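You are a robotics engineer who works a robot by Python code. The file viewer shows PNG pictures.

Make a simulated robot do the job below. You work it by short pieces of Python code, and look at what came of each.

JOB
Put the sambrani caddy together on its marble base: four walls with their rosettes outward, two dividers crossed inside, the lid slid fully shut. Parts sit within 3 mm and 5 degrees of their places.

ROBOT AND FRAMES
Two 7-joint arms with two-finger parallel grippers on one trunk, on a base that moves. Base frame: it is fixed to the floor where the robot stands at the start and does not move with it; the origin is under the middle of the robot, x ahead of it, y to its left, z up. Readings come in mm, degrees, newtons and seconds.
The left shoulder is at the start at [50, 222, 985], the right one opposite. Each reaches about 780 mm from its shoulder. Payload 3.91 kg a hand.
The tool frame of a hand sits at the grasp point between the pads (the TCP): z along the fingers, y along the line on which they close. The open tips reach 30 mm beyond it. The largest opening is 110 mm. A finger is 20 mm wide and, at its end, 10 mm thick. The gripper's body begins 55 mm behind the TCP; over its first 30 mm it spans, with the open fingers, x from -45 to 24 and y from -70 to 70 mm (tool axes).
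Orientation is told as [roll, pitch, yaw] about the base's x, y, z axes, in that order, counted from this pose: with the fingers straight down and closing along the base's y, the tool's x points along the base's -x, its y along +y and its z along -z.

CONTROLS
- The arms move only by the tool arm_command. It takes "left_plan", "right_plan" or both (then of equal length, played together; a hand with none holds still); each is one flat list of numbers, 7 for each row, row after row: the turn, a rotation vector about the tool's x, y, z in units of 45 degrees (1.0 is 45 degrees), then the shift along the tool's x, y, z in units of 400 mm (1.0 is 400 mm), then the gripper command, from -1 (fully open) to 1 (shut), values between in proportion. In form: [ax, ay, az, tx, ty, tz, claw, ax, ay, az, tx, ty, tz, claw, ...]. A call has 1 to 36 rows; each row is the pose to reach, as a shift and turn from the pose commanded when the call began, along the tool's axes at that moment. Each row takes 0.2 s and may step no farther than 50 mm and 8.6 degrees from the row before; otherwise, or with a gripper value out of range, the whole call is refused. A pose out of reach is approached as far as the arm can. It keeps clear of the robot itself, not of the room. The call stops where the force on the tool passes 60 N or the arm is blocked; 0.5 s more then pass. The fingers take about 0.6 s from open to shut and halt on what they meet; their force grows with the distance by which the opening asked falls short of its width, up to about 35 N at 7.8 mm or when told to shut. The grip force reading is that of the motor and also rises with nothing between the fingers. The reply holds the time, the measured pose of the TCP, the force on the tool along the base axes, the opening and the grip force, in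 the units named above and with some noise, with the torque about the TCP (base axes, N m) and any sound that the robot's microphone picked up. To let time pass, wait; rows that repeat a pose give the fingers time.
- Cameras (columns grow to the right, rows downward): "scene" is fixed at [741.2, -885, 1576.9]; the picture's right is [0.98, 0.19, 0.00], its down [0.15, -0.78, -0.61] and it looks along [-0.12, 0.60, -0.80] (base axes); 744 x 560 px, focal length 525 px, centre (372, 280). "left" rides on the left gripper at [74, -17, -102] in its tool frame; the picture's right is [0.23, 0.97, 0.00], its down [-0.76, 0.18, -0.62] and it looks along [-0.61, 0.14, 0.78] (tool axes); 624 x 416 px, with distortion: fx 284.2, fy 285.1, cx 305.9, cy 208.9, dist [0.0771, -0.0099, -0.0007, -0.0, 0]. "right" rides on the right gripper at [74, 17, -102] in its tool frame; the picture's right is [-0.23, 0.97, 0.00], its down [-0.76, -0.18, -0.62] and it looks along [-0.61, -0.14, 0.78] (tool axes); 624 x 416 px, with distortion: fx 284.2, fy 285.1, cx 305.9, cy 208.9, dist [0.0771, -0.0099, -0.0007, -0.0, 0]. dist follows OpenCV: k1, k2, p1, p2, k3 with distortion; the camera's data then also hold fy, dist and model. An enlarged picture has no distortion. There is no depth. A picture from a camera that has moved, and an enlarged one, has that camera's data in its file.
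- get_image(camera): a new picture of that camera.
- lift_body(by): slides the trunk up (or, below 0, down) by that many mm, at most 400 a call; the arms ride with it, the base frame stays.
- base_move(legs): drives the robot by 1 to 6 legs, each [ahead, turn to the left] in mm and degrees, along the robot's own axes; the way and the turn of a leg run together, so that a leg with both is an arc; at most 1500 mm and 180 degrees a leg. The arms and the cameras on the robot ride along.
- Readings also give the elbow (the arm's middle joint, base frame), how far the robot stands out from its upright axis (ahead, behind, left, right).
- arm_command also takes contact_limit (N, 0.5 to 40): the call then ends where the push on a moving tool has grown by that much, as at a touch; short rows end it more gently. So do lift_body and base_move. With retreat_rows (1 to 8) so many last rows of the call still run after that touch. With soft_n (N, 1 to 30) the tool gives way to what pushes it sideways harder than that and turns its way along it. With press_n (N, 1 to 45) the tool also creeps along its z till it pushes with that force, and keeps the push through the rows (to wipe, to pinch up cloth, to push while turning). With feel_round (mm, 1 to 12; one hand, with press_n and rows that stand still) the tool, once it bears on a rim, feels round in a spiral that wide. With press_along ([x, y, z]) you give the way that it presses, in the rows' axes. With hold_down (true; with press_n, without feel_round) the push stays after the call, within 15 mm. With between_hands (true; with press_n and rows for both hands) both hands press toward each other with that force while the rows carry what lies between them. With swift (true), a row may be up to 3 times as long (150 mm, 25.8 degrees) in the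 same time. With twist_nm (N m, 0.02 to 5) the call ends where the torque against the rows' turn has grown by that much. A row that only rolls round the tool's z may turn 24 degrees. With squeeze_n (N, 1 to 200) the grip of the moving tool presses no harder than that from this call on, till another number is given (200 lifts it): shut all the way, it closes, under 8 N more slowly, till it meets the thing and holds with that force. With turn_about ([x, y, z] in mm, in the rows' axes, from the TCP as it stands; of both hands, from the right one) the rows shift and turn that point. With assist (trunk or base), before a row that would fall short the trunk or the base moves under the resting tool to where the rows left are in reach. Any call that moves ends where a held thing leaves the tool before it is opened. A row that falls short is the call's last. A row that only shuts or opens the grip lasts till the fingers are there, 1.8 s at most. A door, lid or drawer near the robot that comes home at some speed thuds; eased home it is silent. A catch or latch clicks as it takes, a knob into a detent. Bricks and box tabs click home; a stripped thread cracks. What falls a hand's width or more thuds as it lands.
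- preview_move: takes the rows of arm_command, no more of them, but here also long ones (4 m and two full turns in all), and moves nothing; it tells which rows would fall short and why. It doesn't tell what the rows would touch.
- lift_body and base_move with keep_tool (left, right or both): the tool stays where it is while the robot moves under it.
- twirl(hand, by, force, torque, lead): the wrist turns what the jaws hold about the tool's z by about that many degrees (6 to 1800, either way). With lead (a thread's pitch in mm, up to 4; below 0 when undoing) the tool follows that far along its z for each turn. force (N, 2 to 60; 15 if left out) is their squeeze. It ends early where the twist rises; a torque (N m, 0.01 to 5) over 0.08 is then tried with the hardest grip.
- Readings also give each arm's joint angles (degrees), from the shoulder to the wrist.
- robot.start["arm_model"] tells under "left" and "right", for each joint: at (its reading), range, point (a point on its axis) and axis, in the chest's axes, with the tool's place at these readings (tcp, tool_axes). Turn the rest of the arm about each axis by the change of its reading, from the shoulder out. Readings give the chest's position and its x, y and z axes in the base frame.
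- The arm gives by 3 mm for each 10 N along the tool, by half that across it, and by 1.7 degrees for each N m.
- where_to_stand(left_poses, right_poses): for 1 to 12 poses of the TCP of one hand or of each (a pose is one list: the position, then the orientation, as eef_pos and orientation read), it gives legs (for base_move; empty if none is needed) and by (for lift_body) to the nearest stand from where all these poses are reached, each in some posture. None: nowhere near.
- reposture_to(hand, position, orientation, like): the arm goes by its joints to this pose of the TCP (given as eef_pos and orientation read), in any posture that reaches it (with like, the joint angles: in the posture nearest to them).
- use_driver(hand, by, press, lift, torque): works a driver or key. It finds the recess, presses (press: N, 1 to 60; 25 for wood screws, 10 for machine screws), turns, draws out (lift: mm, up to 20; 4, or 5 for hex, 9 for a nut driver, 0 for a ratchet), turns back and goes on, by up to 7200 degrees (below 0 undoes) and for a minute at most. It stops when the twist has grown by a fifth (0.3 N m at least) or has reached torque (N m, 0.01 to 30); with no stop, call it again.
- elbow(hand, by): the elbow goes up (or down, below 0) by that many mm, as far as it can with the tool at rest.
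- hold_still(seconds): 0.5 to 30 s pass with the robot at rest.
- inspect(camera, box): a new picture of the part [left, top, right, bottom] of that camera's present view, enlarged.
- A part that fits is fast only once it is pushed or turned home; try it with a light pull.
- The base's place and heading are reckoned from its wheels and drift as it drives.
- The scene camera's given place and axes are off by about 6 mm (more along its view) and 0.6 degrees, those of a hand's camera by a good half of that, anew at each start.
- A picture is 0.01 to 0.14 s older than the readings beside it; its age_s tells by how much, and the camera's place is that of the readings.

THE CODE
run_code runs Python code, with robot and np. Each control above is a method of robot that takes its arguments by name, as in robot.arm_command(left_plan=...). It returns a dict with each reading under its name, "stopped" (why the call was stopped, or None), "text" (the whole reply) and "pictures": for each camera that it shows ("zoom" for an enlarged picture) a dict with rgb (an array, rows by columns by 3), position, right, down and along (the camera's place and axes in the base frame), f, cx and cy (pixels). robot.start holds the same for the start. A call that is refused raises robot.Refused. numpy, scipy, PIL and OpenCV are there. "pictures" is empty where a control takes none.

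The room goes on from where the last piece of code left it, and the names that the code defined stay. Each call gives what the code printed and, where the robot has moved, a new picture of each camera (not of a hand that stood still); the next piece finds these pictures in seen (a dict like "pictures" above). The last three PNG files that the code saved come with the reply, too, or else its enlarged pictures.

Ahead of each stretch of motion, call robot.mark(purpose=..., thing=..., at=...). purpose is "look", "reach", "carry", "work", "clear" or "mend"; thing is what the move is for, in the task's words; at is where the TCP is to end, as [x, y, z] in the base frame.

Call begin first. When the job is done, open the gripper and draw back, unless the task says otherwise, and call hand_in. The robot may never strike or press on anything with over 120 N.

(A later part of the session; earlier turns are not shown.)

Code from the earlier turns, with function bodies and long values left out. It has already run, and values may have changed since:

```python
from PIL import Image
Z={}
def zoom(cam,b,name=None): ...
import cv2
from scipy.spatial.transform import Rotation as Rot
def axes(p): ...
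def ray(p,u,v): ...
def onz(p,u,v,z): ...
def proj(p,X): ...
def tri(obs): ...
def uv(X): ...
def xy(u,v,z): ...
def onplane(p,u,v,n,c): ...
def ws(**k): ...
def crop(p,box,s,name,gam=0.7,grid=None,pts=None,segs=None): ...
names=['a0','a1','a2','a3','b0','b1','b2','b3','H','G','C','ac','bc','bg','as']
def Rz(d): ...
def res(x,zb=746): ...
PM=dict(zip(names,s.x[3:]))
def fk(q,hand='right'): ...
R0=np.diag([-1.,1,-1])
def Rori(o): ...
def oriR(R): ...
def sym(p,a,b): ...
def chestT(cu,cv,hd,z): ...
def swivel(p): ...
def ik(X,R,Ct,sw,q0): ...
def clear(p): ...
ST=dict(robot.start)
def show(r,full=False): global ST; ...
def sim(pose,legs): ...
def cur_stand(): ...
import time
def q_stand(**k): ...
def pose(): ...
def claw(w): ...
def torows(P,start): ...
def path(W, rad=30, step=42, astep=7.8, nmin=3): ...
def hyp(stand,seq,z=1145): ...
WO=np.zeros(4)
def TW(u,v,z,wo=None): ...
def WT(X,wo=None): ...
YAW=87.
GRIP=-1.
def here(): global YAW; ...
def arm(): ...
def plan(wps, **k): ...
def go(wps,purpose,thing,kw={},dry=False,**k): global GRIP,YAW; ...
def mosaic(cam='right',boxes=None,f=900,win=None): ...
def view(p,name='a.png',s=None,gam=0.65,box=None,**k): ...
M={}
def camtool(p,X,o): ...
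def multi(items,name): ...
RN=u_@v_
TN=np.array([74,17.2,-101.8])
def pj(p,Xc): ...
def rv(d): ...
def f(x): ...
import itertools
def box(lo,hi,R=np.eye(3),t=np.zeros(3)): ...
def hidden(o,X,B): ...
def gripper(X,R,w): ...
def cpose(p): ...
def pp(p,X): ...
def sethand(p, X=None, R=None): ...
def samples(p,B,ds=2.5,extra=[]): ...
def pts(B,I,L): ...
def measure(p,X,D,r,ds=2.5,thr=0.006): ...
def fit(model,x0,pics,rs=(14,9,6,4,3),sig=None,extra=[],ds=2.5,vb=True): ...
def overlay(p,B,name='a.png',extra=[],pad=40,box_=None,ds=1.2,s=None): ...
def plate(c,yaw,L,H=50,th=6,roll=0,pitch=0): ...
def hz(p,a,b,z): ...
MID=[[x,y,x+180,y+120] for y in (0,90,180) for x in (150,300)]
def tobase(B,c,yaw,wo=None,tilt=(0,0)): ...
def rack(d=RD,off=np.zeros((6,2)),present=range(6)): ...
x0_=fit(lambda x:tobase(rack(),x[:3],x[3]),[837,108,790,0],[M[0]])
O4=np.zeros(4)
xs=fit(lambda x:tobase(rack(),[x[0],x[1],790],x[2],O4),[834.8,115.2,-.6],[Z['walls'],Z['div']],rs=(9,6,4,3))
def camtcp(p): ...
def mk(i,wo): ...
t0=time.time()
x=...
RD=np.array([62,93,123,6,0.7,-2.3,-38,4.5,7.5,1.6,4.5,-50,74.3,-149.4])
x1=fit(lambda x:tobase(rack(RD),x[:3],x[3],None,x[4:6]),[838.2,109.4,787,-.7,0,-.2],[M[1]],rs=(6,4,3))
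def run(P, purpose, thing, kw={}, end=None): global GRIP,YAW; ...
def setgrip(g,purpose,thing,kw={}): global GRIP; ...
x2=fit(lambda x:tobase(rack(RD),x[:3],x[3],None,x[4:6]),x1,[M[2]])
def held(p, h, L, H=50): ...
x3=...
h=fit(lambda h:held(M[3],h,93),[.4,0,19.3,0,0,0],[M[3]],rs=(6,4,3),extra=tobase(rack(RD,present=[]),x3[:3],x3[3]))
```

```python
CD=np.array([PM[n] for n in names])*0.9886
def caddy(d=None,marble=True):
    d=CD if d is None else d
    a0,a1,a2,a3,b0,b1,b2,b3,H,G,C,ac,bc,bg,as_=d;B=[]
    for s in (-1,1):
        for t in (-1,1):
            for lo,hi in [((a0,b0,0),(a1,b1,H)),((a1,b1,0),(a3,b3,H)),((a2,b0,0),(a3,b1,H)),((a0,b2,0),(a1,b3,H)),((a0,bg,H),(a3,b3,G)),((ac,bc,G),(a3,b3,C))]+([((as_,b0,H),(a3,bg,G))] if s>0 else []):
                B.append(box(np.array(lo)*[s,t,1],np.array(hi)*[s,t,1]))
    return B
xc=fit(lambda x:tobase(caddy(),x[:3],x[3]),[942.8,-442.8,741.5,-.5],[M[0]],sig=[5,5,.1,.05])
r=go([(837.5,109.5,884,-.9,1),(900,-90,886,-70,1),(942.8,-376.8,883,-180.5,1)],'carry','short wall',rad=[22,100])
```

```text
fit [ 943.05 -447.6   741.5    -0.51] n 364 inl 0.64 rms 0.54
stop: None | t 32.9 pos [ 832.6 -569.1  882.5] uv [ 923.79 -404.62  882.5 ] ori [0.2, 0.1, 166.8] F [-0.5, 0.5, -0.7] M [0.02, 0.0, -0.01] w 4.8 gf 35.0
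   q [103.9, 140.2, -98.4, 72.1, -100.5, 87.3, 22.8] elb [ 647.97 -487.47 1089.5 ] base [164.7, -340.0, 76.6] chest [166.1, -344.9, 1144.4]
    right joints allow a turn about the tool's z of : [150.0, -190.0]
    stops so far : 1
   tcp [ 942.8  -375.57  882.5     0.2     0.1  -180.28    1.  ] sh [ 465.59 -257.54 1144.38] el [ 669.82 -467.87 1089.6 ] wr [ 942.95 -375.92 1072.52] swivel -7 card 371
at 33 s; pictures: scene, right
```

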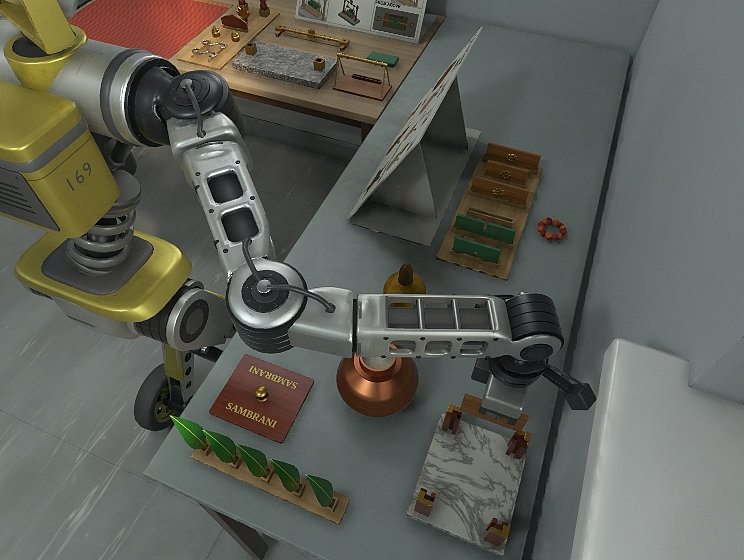

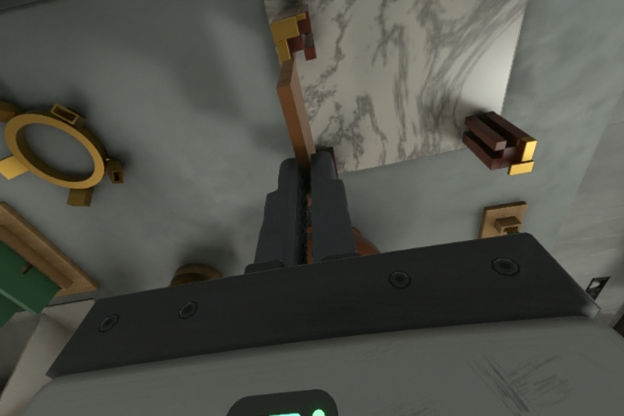

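```python
CB=[[x,y,x+168,y+112] for y in (0,100) for x in (0,150,300,456)]
M[4]=sethand(mosaic(boxes=CB,f=1000))
SB=[390,385,560,560]
def scenepic(b=[[395,385,545,475],[395,465,545,555]]): 
    p=mosaic('scene',b,f=2400);return p
Z['s4']=scenepic()
def grid_init(model,x0,p,idx,rng,step,extra=[]):
    if '_e' not in p:
        g=np.sqrt(p['rgb'].astype(np.float32)/255);g=cv2.GaussianBlur(g,(0,0),2.)
        p['_e']=(cv2.Sobel(g,cv2.CV_32F,1,0),cv2.Sobel(g,cv2.CV_32F,0,1))
    x0=np.array(x0,float);B=model(x0);I,L,X,D=samples(p,B,3,extra)
    t=pp(p,X+D)-pp(p,X);n=np.c_[-t[:,1],t[:,0]];n/=np.linalg.norm(n,axis=1)[:,None]
    J=[pts(model(x0+np.eye(len(x0))[i]),I,L)-X for i in idx];h,w=p['rgb'].shape[:2];best=(-1,None)
    for d in itertools.product(*[np.arange(-a,a+1e-6,b) for a,b in zip(rng,step)]):
        q=pp(p,X+sum(a*j for a,j in zip(d,J)));i=np.clip(q[:,1].round().astype(int),0,h-1);j=np.clip(q[:,0].round().astype(int),0,w-1)
        s=np.sqrt(np.linalg.norm(p['_e'][0][i,j]*n[:,:1]+p['_e'][1][i,j]*n[:,1:],axis=1)).sum()
        if s>best[0]: best=(s,d)
    x=x0.copy();x[list(idx)]+=best[1];return x
cm=lambda x:tobase(caddy(),x[:3],x[3],None,x[4:6])
hb=held(M[4],np.array([.6,.1,19.2,0,0,0]),93)
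xc=grid_init(cm,[943,-445,741.5,-.5,0,0],M[4],(0,1,2,3),(7,7,4,1),(1,1,2,.5),hb);print(xc)
xc=fit(cm,xc,[M[4]],rs=(9,6,4,3),extra=hb);print(fit.sd)
h=fit(lambda h:held(M[4],h,93),[.6,.1,19.2,0,0,0],[M[4]],rs=(6,4,3),sig=[1,1,.02,1,1,1]);print(fit.sd)
overlay(M[4],cm(xc)+held(M[4],h,93))
view(M[4],'b.png',box=(880,0,1200,330))
view(Z['s4'],'c.png')
```

```text
[ 941.  -446.   745.5   -0.5    0.     0. ]
fit [ 940.95 -446.43  744.69   -0.64    0.11    0.3 ] n 587 inl 0.69 rms 0.78
[0.05 0.03 0.09 0.01 0.05 0.05]
fit [ 0.45 -0.02 19.2   0.04 -0.54 -0.05] n 93 inl 1.00 rms 0.18
[0.05 0.05 0.02 0.05 0.11 0.08]
at 33 s; pictures: a.png, b.png, c.png
```

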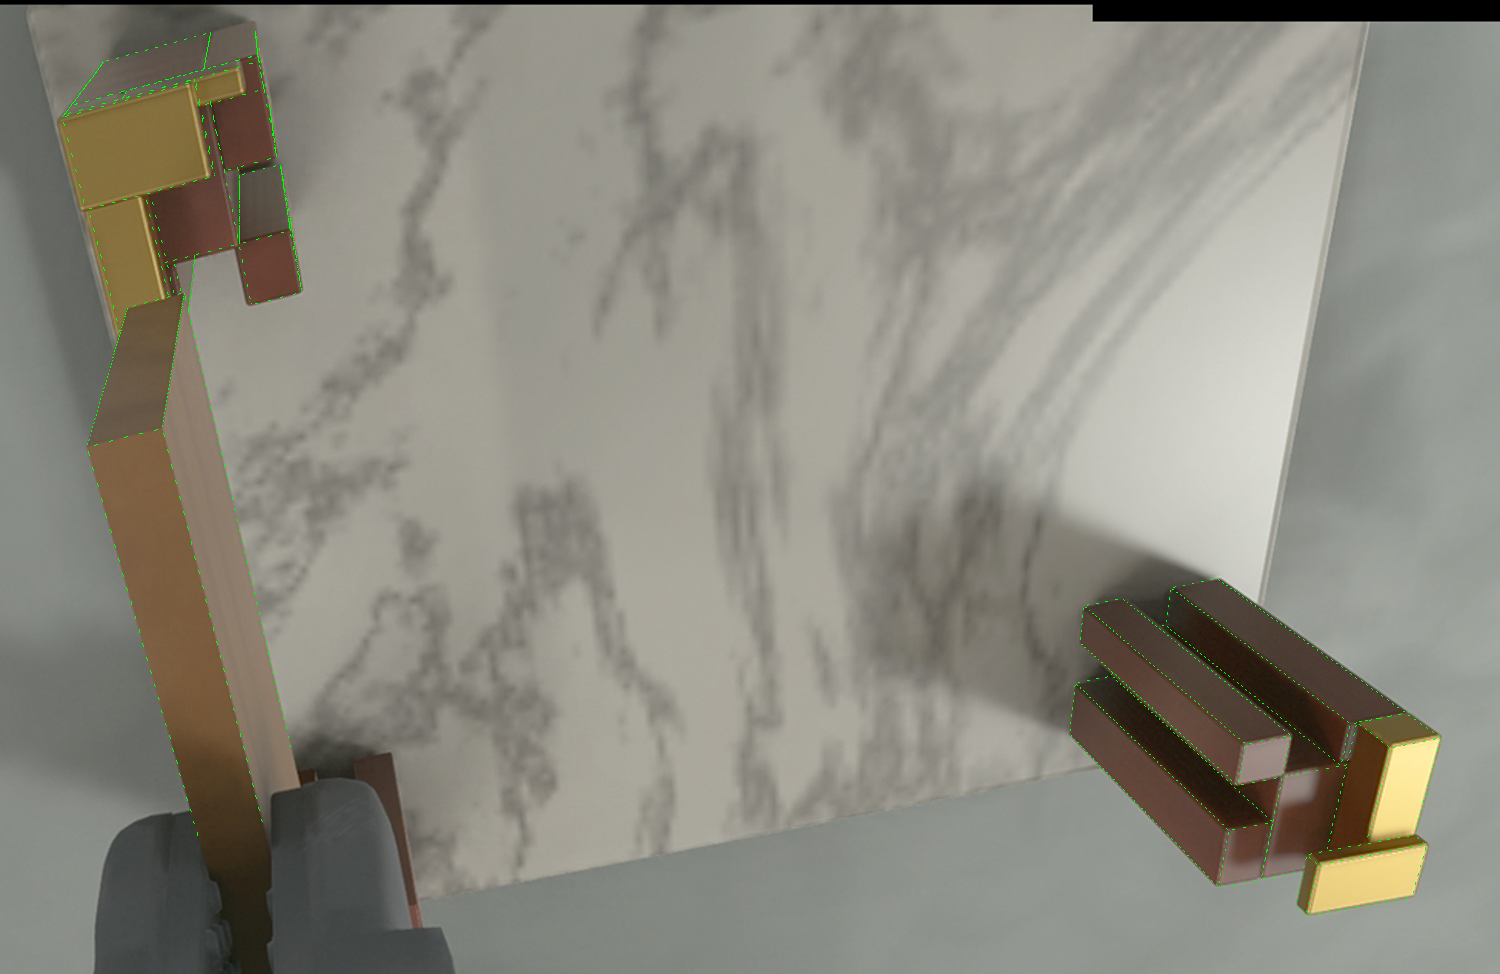

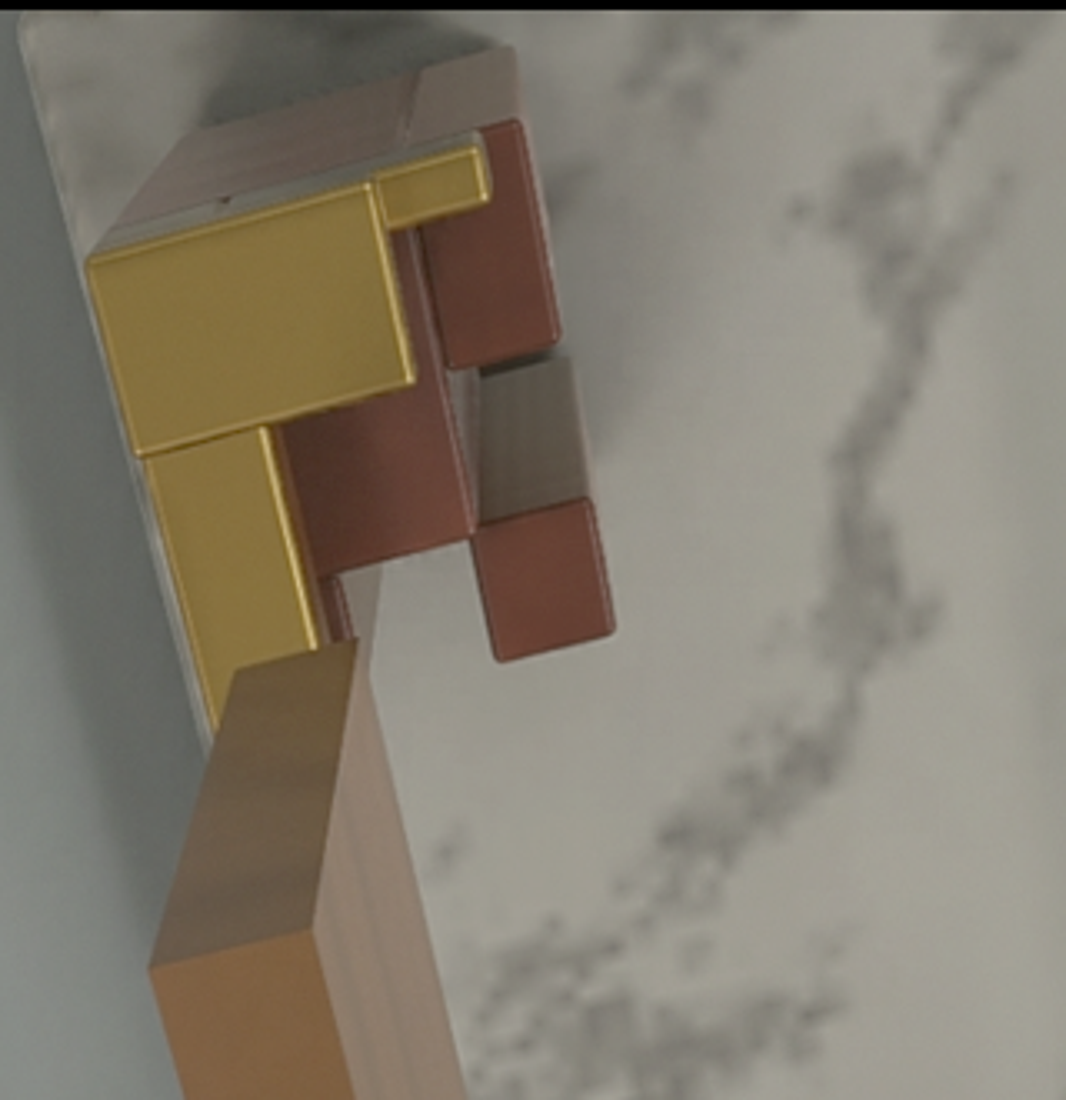

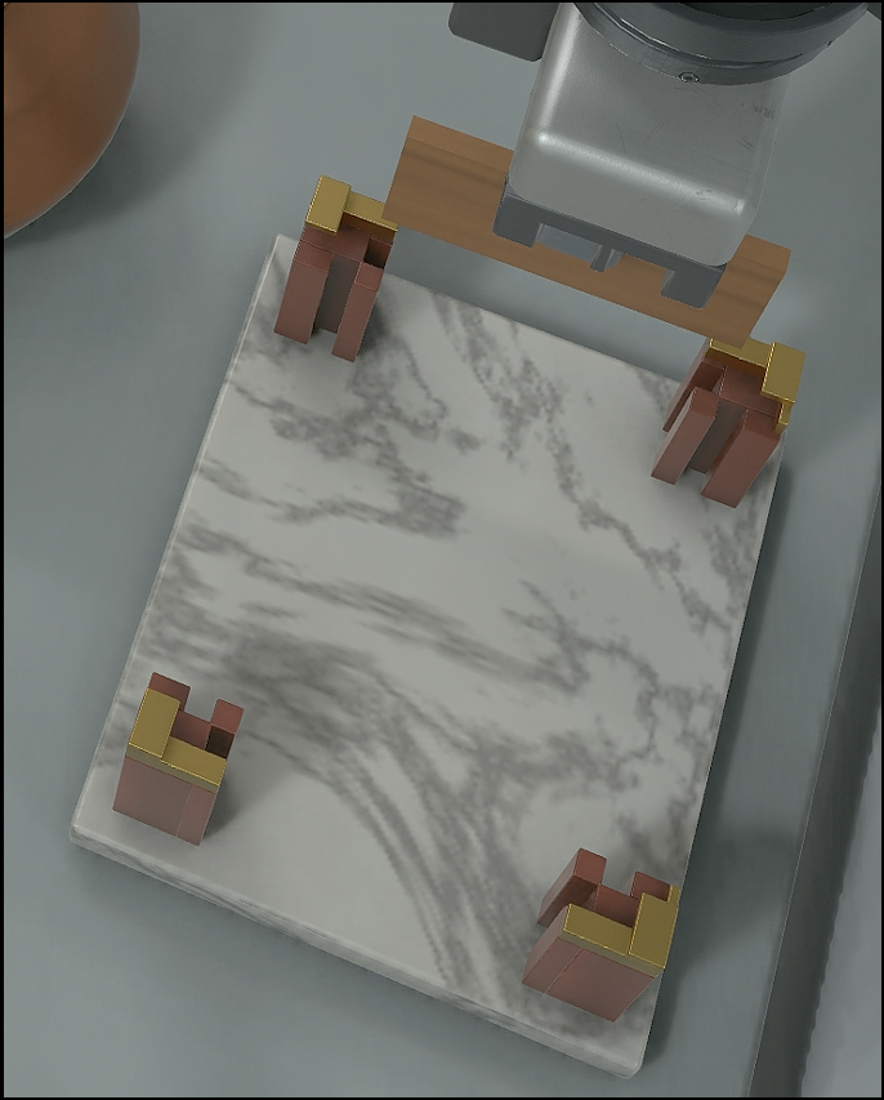

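```python
def wallb(w,L,H=50): # pose of the bottom centre in the caddy frame: u,v,z, roll,pitch (about own axes), yaw
    R=Rz(w[5])@rv([w[3],w[4],0]);return [box([-L/2,-3,0],[L/2,3,H],R,np.array(w[:3],float))]
def cadRt(xc,wo=None):
    wo=WO if wo is None else wo
    return Rz(xc[3]-10.7+wo[2])@rv([xc[4],xc[5],0]),TW(*xc[:3],wo)
def h2w(p,h,xc,H=50):
    Rc,tc=cadRt(xc);R=p['Rt']@rv(h[3:6]);c=p['Xt']+p['Rt']@h[:3]+R@[0,0,H]
    return np.r_[Rc.T@(c-tc),Rot.from_matrix(Rc.T@R@R0).as_euler('xyz',degrees=True)]
def w2h(p,w,xc,H=50):
    Rc,tc=cadRt(xc);R=Rc@Rz(w[5])@rv([w[3],w[4],0]);top=Rc@w[:3]+tc+R@[0,0,H]
    return np.r_[p['Rt'].T@(top-p['Xt']),np.degrees(Rot.from_matrix(p['Rt'].T@R@R0).as_rotvec())]
def sceneocc(ps,p,xc,xs):
    Rc,tc=cadRt(xc);Rs,ts=cadRt(xs,O4);R=Rs@Rc.T@p['Rt'];X=Rs@Rc.T@(p['Xt']-tc)+ts
    ps['occ']=gripper(X,R,p['w'])[1:]+[box([-28,-72,-115],[28,72,-50],R,X),box([-50,-45,-250],[45,45,-70],R,X),box([0,-10,-150],[105,50,-85],R,X)]
w=h2w(M[4],h,xc);print(w)
xs=fit(lambda x:tobase(caddy(),x[:3],x[3],O4,x[4:6]),[941.1,-448.6,755.5,-.6,0,0],[Z['pfar'],Z['pnear']],rs=(9,6,4,3))
sceneocc(Z['s4'],M[4],xc,xs)
mh=lambda x:tobase(caddy(x[18:])+wallb(x[12:18],93),x[:3],x[3],None,x[4:6])
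ms=lambda x:tobase(caddy(x[18:])+wallb(x[12:18],93),x[6:9],x[9],O4,x[10:12])
ms0=lambda x:tobase(caddy(x[18:]),x[6:9],x[9],O4,x[10:12])
x=fit([mh,ms,ms0,ms0],np.r_[xc,xs,w,CD],[M[4],Z['s4'],Z['pfar'],Z['pnear']],rs=(6,4,3,2.5,2),ds=2)
print(dict(zip(names,np.round(x[18:],2).tolist())));print(fit.sd[:18]);print(w2h(M[4],x[12:18],x[:6]))
overlay(Z['s4'],ms(x),'a.png')
```

```text
[   0.63   70.81   68.49    0.27   -0.28 -179.54]
fit [ 941.28 -448.24  754.45   -0.5     0.06   -0.12] n 1002 inl 0.87 rms 0.66
fit [ 941.29 -446.13  746.13   -0.48   -0.05    0.34  941.1  -449.35  758.23
   -0.47    0.06   -0.12    0.66   70.29   67.67    0.08   -0.11 -179.73
   40.92   47.13   54.28   63.69   55.94   61.95   69.28   76.58   49.84
   56.99   59.82   55.46   62.93   70.42   61.38] n 3369 inl 0.90 rms 0.59
{'a0': 40.92, 'a1': 47.13, 'a2': 54.28, 'a3': 63.69, 'b0': 55.94, 'b1': 61.95, 'b2': 69.28, 'b3': 76.58, 'H': 49.84, 'G': 56.99, 'C': 59.82, 'ac': 55.46, 'bc': 62.93, 'bg': 70.42, 'as': 61.38}
[0.08 0.05 0.25 0.02 0.05 0.05 0.04 0.2  0.58 0.01 0.04 0.02 0.05 0.08
 0.32 0.06 0.09 0.07]
[ 0.54  0.03 18.78  0.07 -0.41 -0.03]
at 33 s; pictures: a.png
```

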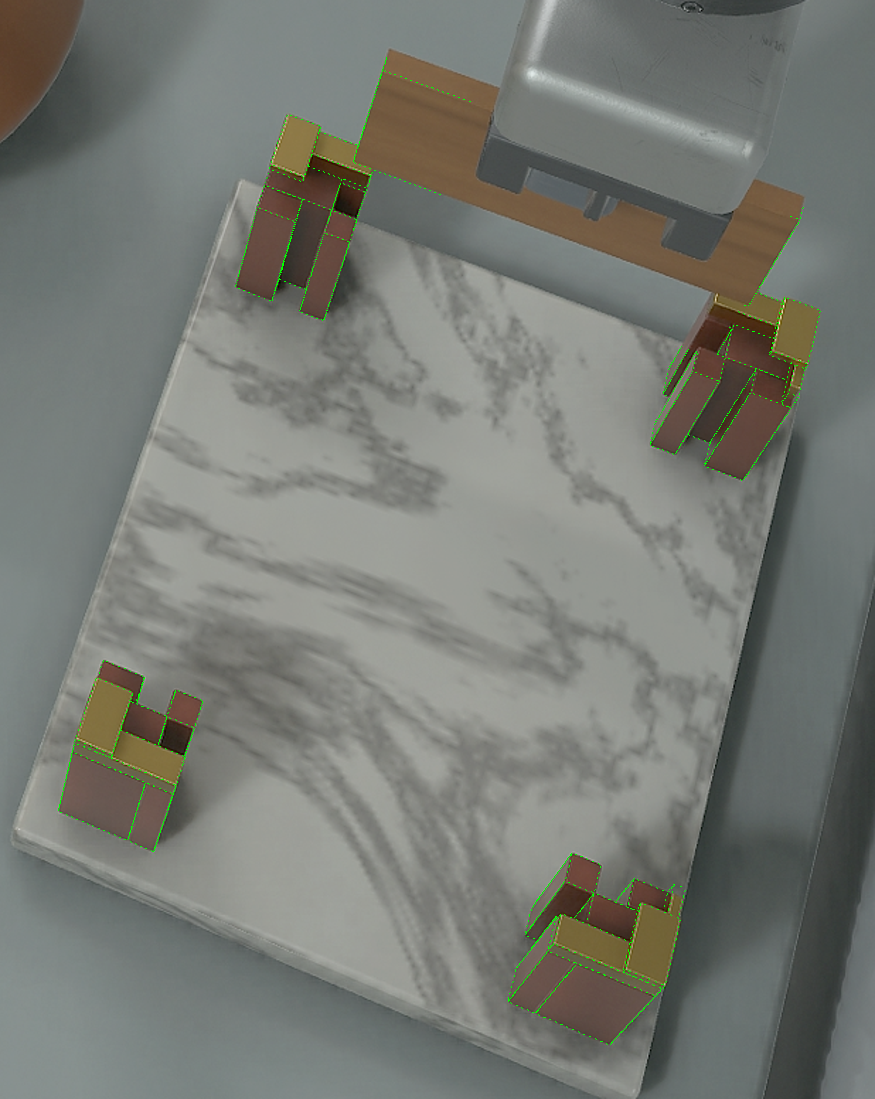

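```python
CD=x[18:].copy();XS=x[6:12].copy();XC=x[:6].copy();WP=x[12:18].copy();HH=w2h(M[4],WP,XC)
def toolin(w,h,H=50):
    R=Rz(w[5])@rv([w[3],w[4],0]);top=np.array(w[:3])+R@[0,0,H];Rt=R@R0@rv(h[3:6]).T;return top-Rt@h[:3],Rt
def rel(targets,purpose,thing,kw={},H=50,g=1.):
    # targets: poses of the held part in the caddy frame, one per row
    global WP,GRIP
    st=toolin(WP,HH,H);gs=g if np.ndim(g) else [g]*len(targets)
    rows=torows([toolin(np.array(t,float),HH,H)+(gg,) for t,gg in zip(targets,gs)],st)
    X,R=pose();robot.mark(purpose=purpose,thing=thing,at=[float(a) for a in X+R@(np.array(rows[-4:-1])*400)])
    r=robot.arm_command(right_plan=rows,**kw);GRIP=gs[-1];show(r);arm();WP=np.array(targets[-1],float);return r
PLACED=[]
def look(L,H=50,part=None,init=False,name='a.png',sc=True):
    global XC,WP,HH,XS,LP,LS
    part=part or (lambda w:wallb(w,L,H))
    p=sethand(mosaic(boxes=CB,f=1000));LP=p;hb=held(p,HH,L,H)
    cm=lambda x:tobase(caddy()+PLACED,x[:3],x[3],None,x[4:6])
    xc=grid_init(cm,XC,p,(0,1,2,3),*(((10,10,4,1.5),(1,1,2,.5)) if init else ((3,3,2,0),(.75,.75,2,1))),hb)
    xc=fit(cm,xc,[p],rs=(8,5,3),extra=hb,vb=False);s1=fit.score
    h=fit(lambda h:held(p,h,L,H),HH,[p],rs=(6,4,3),sig=[1,1,.02,1,1,1],extra=cm(xc),vb=False);s2=fit.score
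    w=h2w(p,h,xc,H);print('hand only: caddy',xc,'part',w,'scores %.2f %.2f'%(s1,s2))
    mh=lambda x:tobase(caddy()+PLACED+part(x[12:18]),x[:3],x[3],None,x[4:6])
    ms=lambda x:tobase(caddy()+PLACED+part(x[12:18]),x[6:9],x[9],O4,x[10:12])
    ps=scenepic();LS=ps;sceneocc(ps,p,xc,XS)
    x=fit([mh,ms],np.r_[xc,XS,w],[p,ps],rs=(5,3,2.5,2),ds=2,sig=[100]*6+[.1,.1,.02,.05,.01,.01]+[1]*6,vb=False)
    print('joint %.2f: caddy'%fit.score,x[:6],'scene shift',x[6:12]-XS,'\n  part',x[12:],'sd',fit.sd[12:])
    XC,WP=x[:6].copy(),x[12:].copy();HH=w2h(p,WP,XC,H);print('  in hand',HH)
    a=overlay(p,mh(x),name,s=.9);b=overlay(ps,ms(x),name,s=1.1)
    I=Image.new('RGB',(a.width+b.width,max(a.height,b.height)));I.paste(a,(0,0));I.paste(b,(a.width,0));I.save(name)
GA,GB=(CD[1]+CD[2])/2,(CD[5]+CD[6])/2
r=rel([[.3,68,65,0,0,-179.9],[0,GB,61,0,0,-180],[0,GB,56,0,0,-180],[0,GB,53.5,0,0,-180]],'carry','short wall')
look(93)
```

```text
stop: None | t 34.0 pos [ 831.  -574.7  866.5] uv [ 923.25 -410.42  866.5 ] ori [0.2, -0.1, 166.3] F [-0.6, -0.3, -0.6] M [-0.05, 0.01, -0.01] w 4.8 gf 35.3
   q [105.1, 140.6, -100.6, 71.0, -100.9, 85.5, 22.4] elb [ 645.83 -486.35 1087.2 ] base [164.7, -340.0, 76.6] chest [166.1, -345.0, 1144.4]
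    right joints allow a turn about the tool's z of : [170.0, -190.0]
    stops so far : 1
   tcp [ 942.49 -381.39  866.5     0.2    -0.1  -180.78    1.  ] sh [ 465.61 -257.64 1144.38] el [ 668.23 -468.03 1084.11] wr [ 942.26 -381.17 1057.43] swivel -6 card 371
hand only: caddy [ 941.81 -447.26  744.79   -0.57   -0.09    0.27] part [ -0.21  65.57  53.03   0.05  -0.33 179.76] scores 0.81 0.97
joint 0.90: caddy [ 941.8  -447.26  744.77   -0.58   -0.1     0.28] scene shift [ 0.02  0.02  0.   -0.01 -0.   -0.  ] 
  part [ -0.08  65.54  53.5    0.    -0.25 179.75] sd [0.05 0.06 0.25 0.06 0.09 0.07]
  in hand [ 0.62  0.09 18.35  0.12 -0.51 -0.03]
at 34 s; pictures: scene, right, a.png
```

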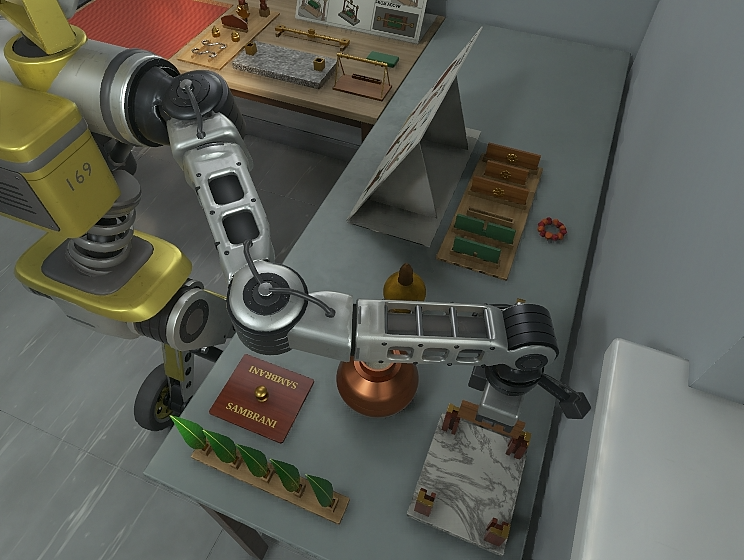

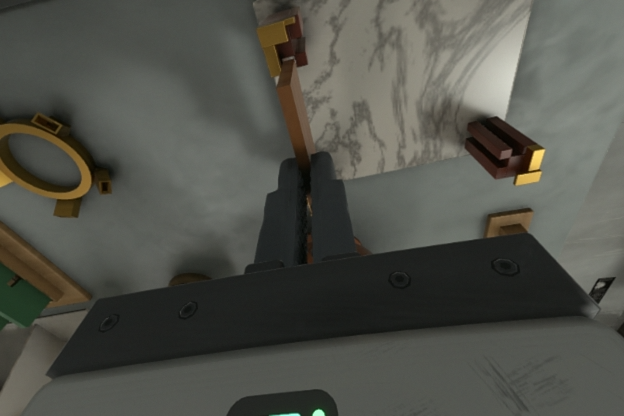

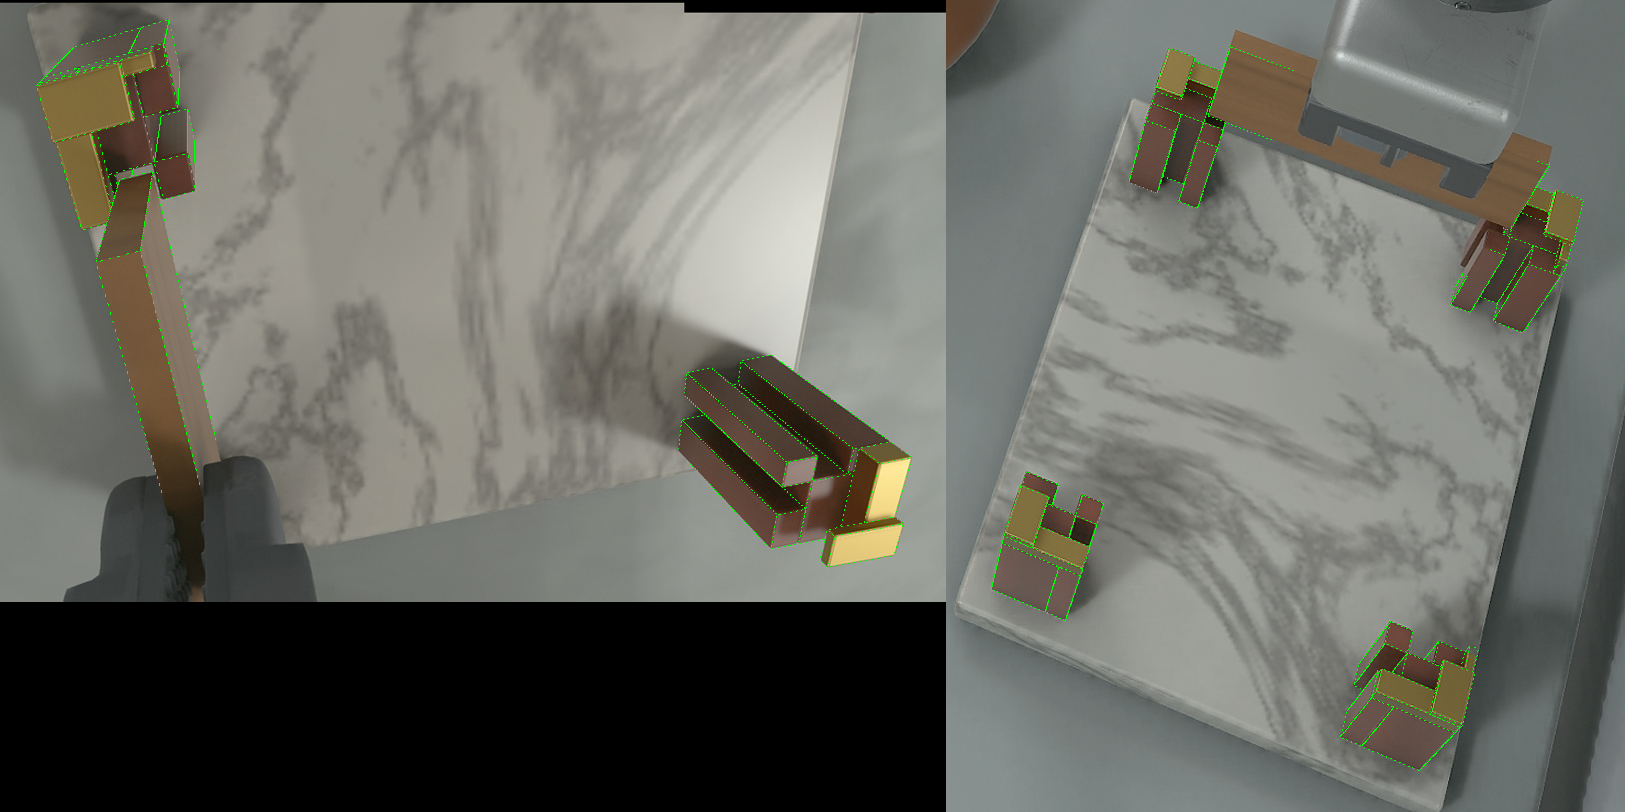

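```python
def down(u,v,yaw,thing,zs=(52,50,47,43,36,28,20,12,6,3,1,-.5,-1.5),lim=4,H=50):
    z0=here()[2];w0=WP[2]
    r=rel([[u,v,z,0,0,yaw] for z in zs if z<w0-.3],'carry',thing,kw=dict(contact_limit=lim),H=H)
    WP[2]=w0+here()[2]-z0;print('part bottom about',WP[2]);return r
r=down(0,GB,180,'short wall')
look(93)
```

```text
stop: None | t 37.3 pos [ 831.1 -573.2  814.5] uv [ 923.07 -408.93  814.5 ] ori [-0.1, 0.3, 166.8] F [1.1, -0.3, 3.1] M [0.02, 0.1, 0.0] w 4.8 gf 35.4
   q [111.2, 140.4, -108.2, 67.0, -103.6, 79.5, 20.3] elb [ 649.14 -477.48 1063.2 ] base [164.7, -340.0, 76.6] chest [165.7, -344.8, 1144.3]
    right joints allow a turn about the tool's z of : [170.0, -190.0]
    stops so far : 1
   tcp [ 942.26 -379.9   814.5    -0.1     0.3  -180.28    1.  ] sh [ 465.17 -257.53 1144.39] el [ 668.14 -459.14 1060.07] wr [ 940.53 -380.8  1005.13] swivel -5 card 370
part bottom about 1.4955460478465739
hand only: caddy [ 942.28 -445.95  745.51   -0.6    -0.11    0.27] part [  -0.22   66.1     0.77   -0.27   -0.06 -179.72] scores 0.79 0.98
joint 0.90: caddy [ 942.26 -445.95  745.47   -0.61   -0.12    0.31] scene shift [ 0.02 -0.    0.   -0.   -0.    0.  ] 
  part [  -0.37   66.08    1.14   -0.29   -0.24 -179.72] sd [0.59 0.08 0.41 0.09 0.54 0.14]
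  in hand [ 0.71  0.12 18.04  0.14 -0.88 -0.02]
at 37 s; pictures: scene, right, a.png
```

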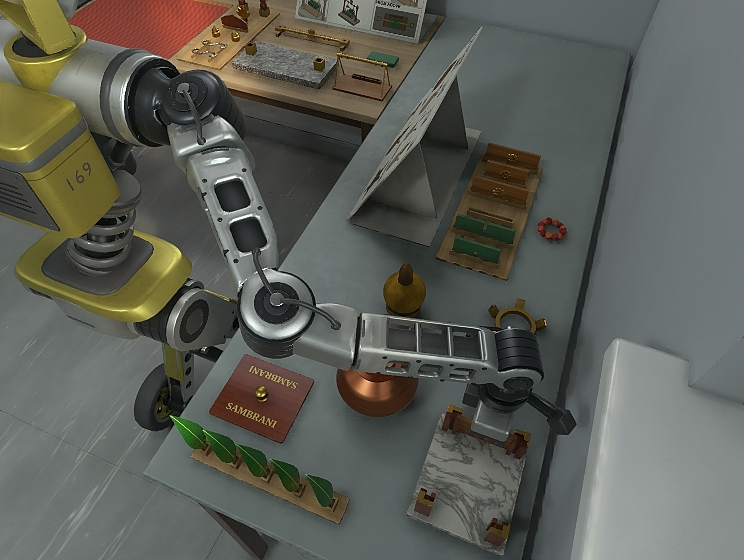

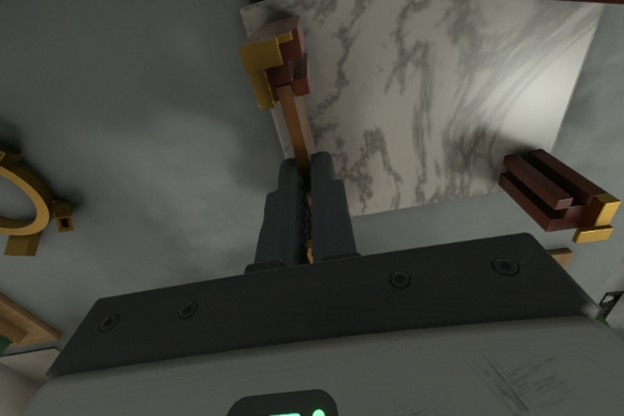

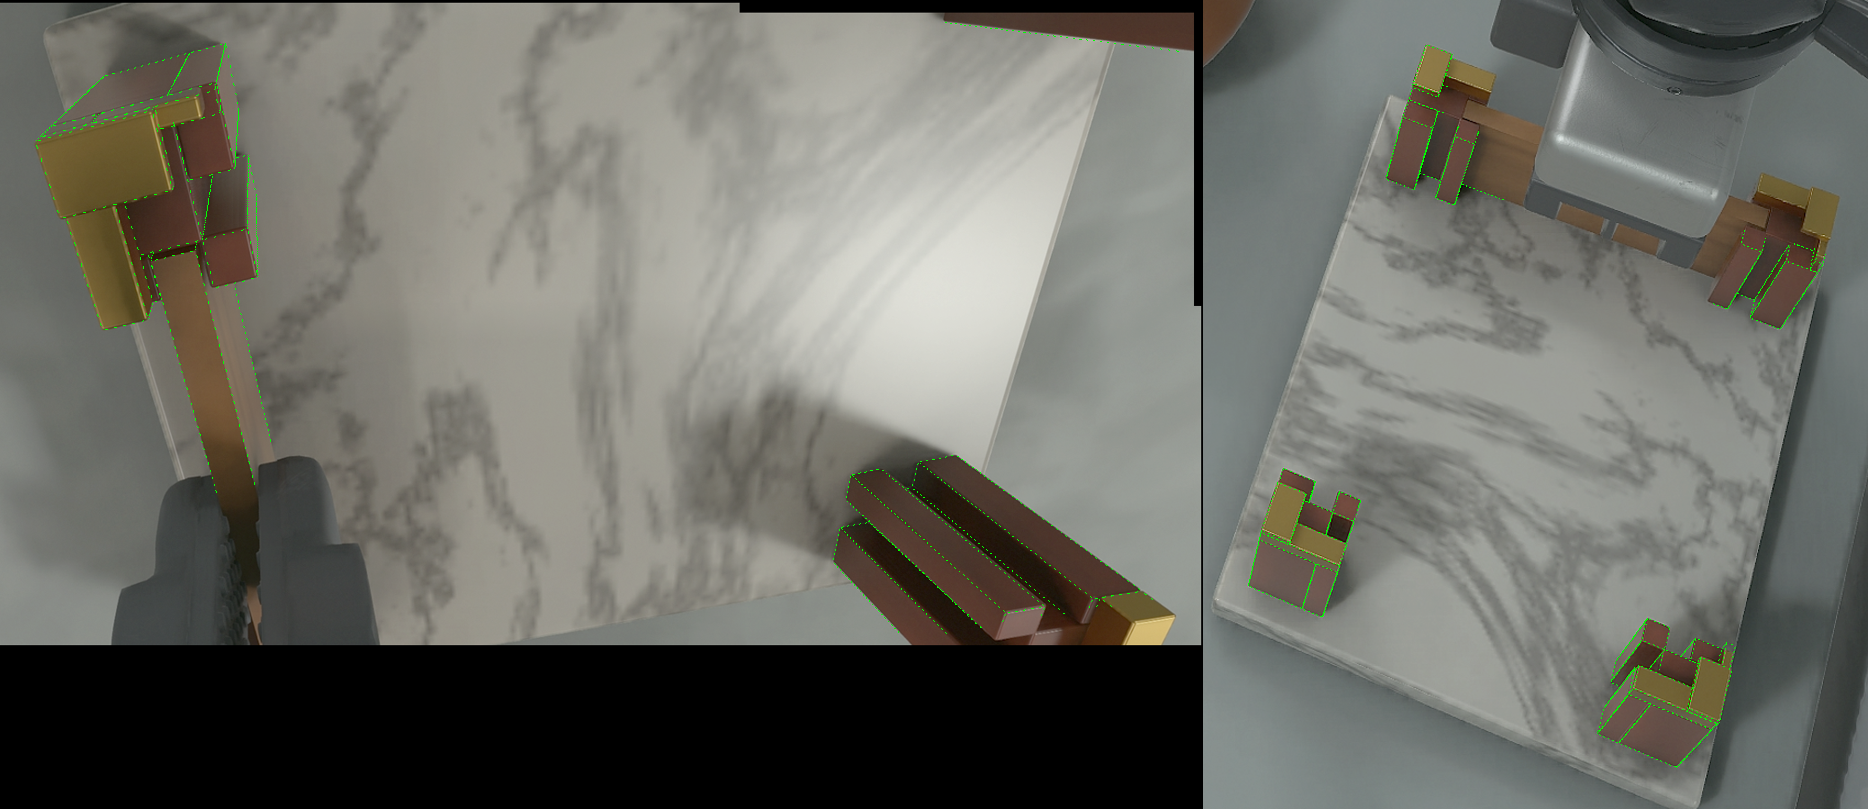

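```python
PLACED+=wallb([0,GB,0,0,0,180],93)
def drive(v_sh,purpose,thing,u_c=243,hd=89.4):
    # straight drive along the table till the right shoulder is at v_sh
    c=WT(ST['chest position']);h=ST['robot x, y, heading'][2]+10.7-WO[2]
    L=v_sh-50-c[1];a=hd-h
    if abs(a)<.8: a=0
    print('from',c,h,'leg',L,a,'ends',sim((c[0],c[1],h),[(L,a)]))
    robot.mark(purpose=purpose,thing=thing,at=[float(x) for x in TW(*(here()[:3]+[0,L,0]))])
    r=robot.base_move(legs=[[float(L),float(a)]]);show(r);arm();return r
r=setgrip(claw(30),'clear','short wall')
c=here()
r=go([(c[0],c[1],880,-180.3,claw(30)),(900,-130,890,-180.5,claw(36)),(838,111,858,-180.8,claw(36))],'reach','long wall',rad=[25,120])
view(scenepic(),'a.png',s=.9)
```

```text
stop: None | t 37.9 pos [ 831.2 -573.5  811.8] uv [ 923.23 -409.2   811.8 ] ori [-0.1, 0.3, 166.8] F [-0.7, -0.5, -0.4] M [-0.02, 0.04, 0.03] w 29.6 gf 0.0
   q [111.4, 140.4, -108.5, 66.8, -103.6, 79.3, 20.3] elb [ 647.42 -476.99 1056.9 ] base [164.7, -339.9, 76.6] chest [165.9, -344.9, 1144.2]
    left_mean force : [0.12, -0.07, 0.03]
    right_mean force : [0.02, 0.23, 0.62]
    right joints allow a turn about the tool's z of : [170.0, -190.0]
    stops so far : 1
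stop: None | t 41.6 pos [839.5 -72.7 859.7] uv [838.4   84.43 859.7 ] ori [0.1, 0.1, 166.2] F [0.0, -1.2, 0.6] M [0.02, 0.03, 0.02] w 36.1 gf 0.1
   q [95.1, 70.7, -120.3, 57.8, -74.4, 69.7, 74.3] elb [ 732.45 -164.88 1143.5 ] base [164.7, -340.0, 76.6] chest [166.0, -345.1, 1144.1]
    right joints allow a turn about the tool's z of : [100.0, -240.0]
    stops so far : 1
   tcp [ 838.55  109.81  859.7     0.1     0.1  -180.88    0.35] sh [ 465.53 -257.76 1144.11] el [ 741.47 -144.56 1144.24] wr [ 837.61  110.51 1049.14] swivel 23 card 145
at 42 s; pictures: scene, right, a.png
```

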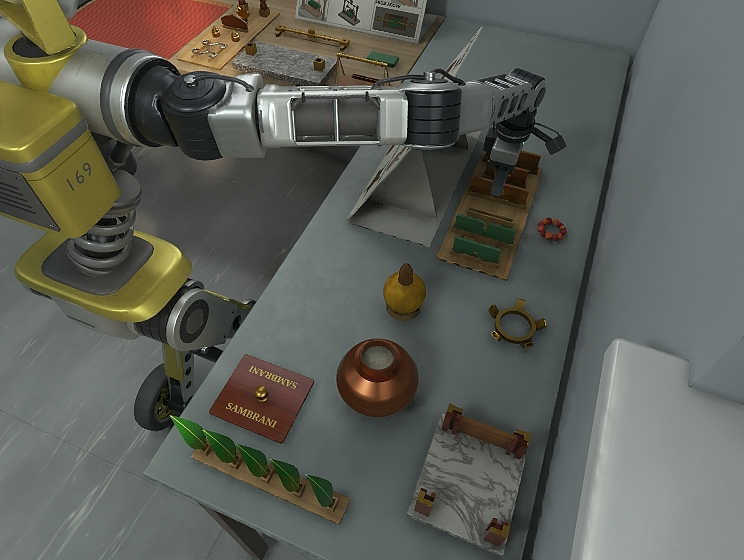

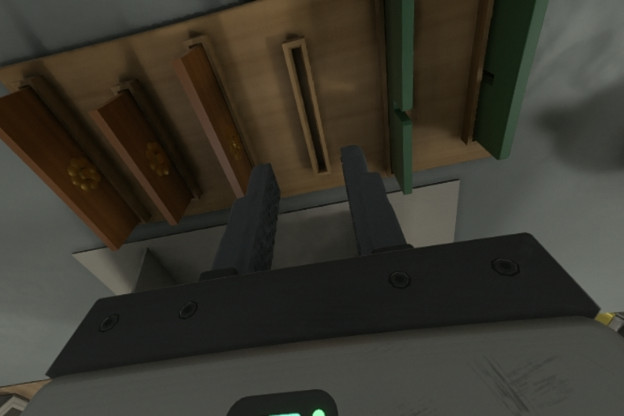

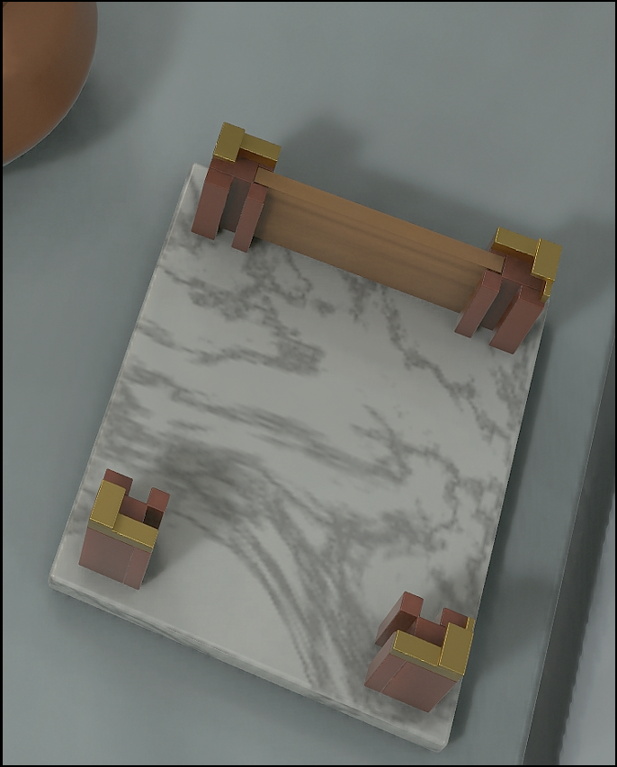

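```python
RACK0=np.array([837.2,109.5,787.9,-.8]);CAD0=np.array([942,-446.5,745.2,-.6]);PRES=[0,1,3,4,5]
def rebase(x,x0):
    global WO
    X=TW(*x[:3]);wo=WO.copy();wo[2]+=x[3]-x0[3]
    d=Rz(10.7)@(X-TW(*x0[:3],wo));wo[[0,1,3]]+=d;WO=wo;print('WO',WO)
def locrack(upd=True,rng=12):
    global LP
    p=sethand(mosaic(boxes=CB,f=1000));LP=p
    m=lambda x:tobase(rack(RD,present=PRES),x[:3],x[3],None,x[4:6])
    x=grid_init(m,np.r_[RACK0,0,0],p,(0,1,2,3),(rng,rng,3,1.5),(1,1,1.5,.5))
    x=fit(m,x,[p],rs=(8,5,3,2.5));overlay(p,m(x),s=.7)
    if upd and fit.score>.6: rebase(x,RACK0)
    arm();return x
r=drive(-257.7+62,'reach','long wall')
x=locrack()
```

```text
from [ 242.99 -306.27 1144.1 ] 89.5183620079758 leg 60.568830195022315 0 ends [ 243.5  -245.7    89.52]
stop: None | t 42.8 pos [854.5 -11.8 858.5] uv [841.83 147.06 858.5 ] ori [0.1, 0.1, 166.2] F [0.2, 0.8, -0.6] M [0.0, 0.01, 0.0] w 36.1 gf 0.2
   q [95.1, 70.7, -120.4, 57.8, -74.4, 69.6, 74.3] elb [ 733.9  -102.52 1144.3 ] base [180.2, -288.6, 76.7] chest [180.7, -284.1, 1145.3]
    stops so far : 1
   tcp [ 839.56  172.52  858.5     0.1     0.1  -180.88    0.35] sh [ 466.22 -195.02 1145.28] el [ 742.16  -81.84 1145.31] wr [ 838.38  173.01 1049.69] swivel 24 card 146
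fit [837.08 109.54 786.98  -0.75   0.05   0.34] n 1919 inl 0.86 rms 0.48
WO [-12.   -25.54  -2.17  -0.92]
   tcp [ 839.73  172.47  859.42    0.1     0.1  -180.93    0.35] sh [ 466.08 -194.74 1146.2 ] el [ 742.12  -81.8  1146.24] wr [ 838.55  172.97 1050.62] swivel 24 card 147
at 43 s; pictures: scene, right, left, a.png
```

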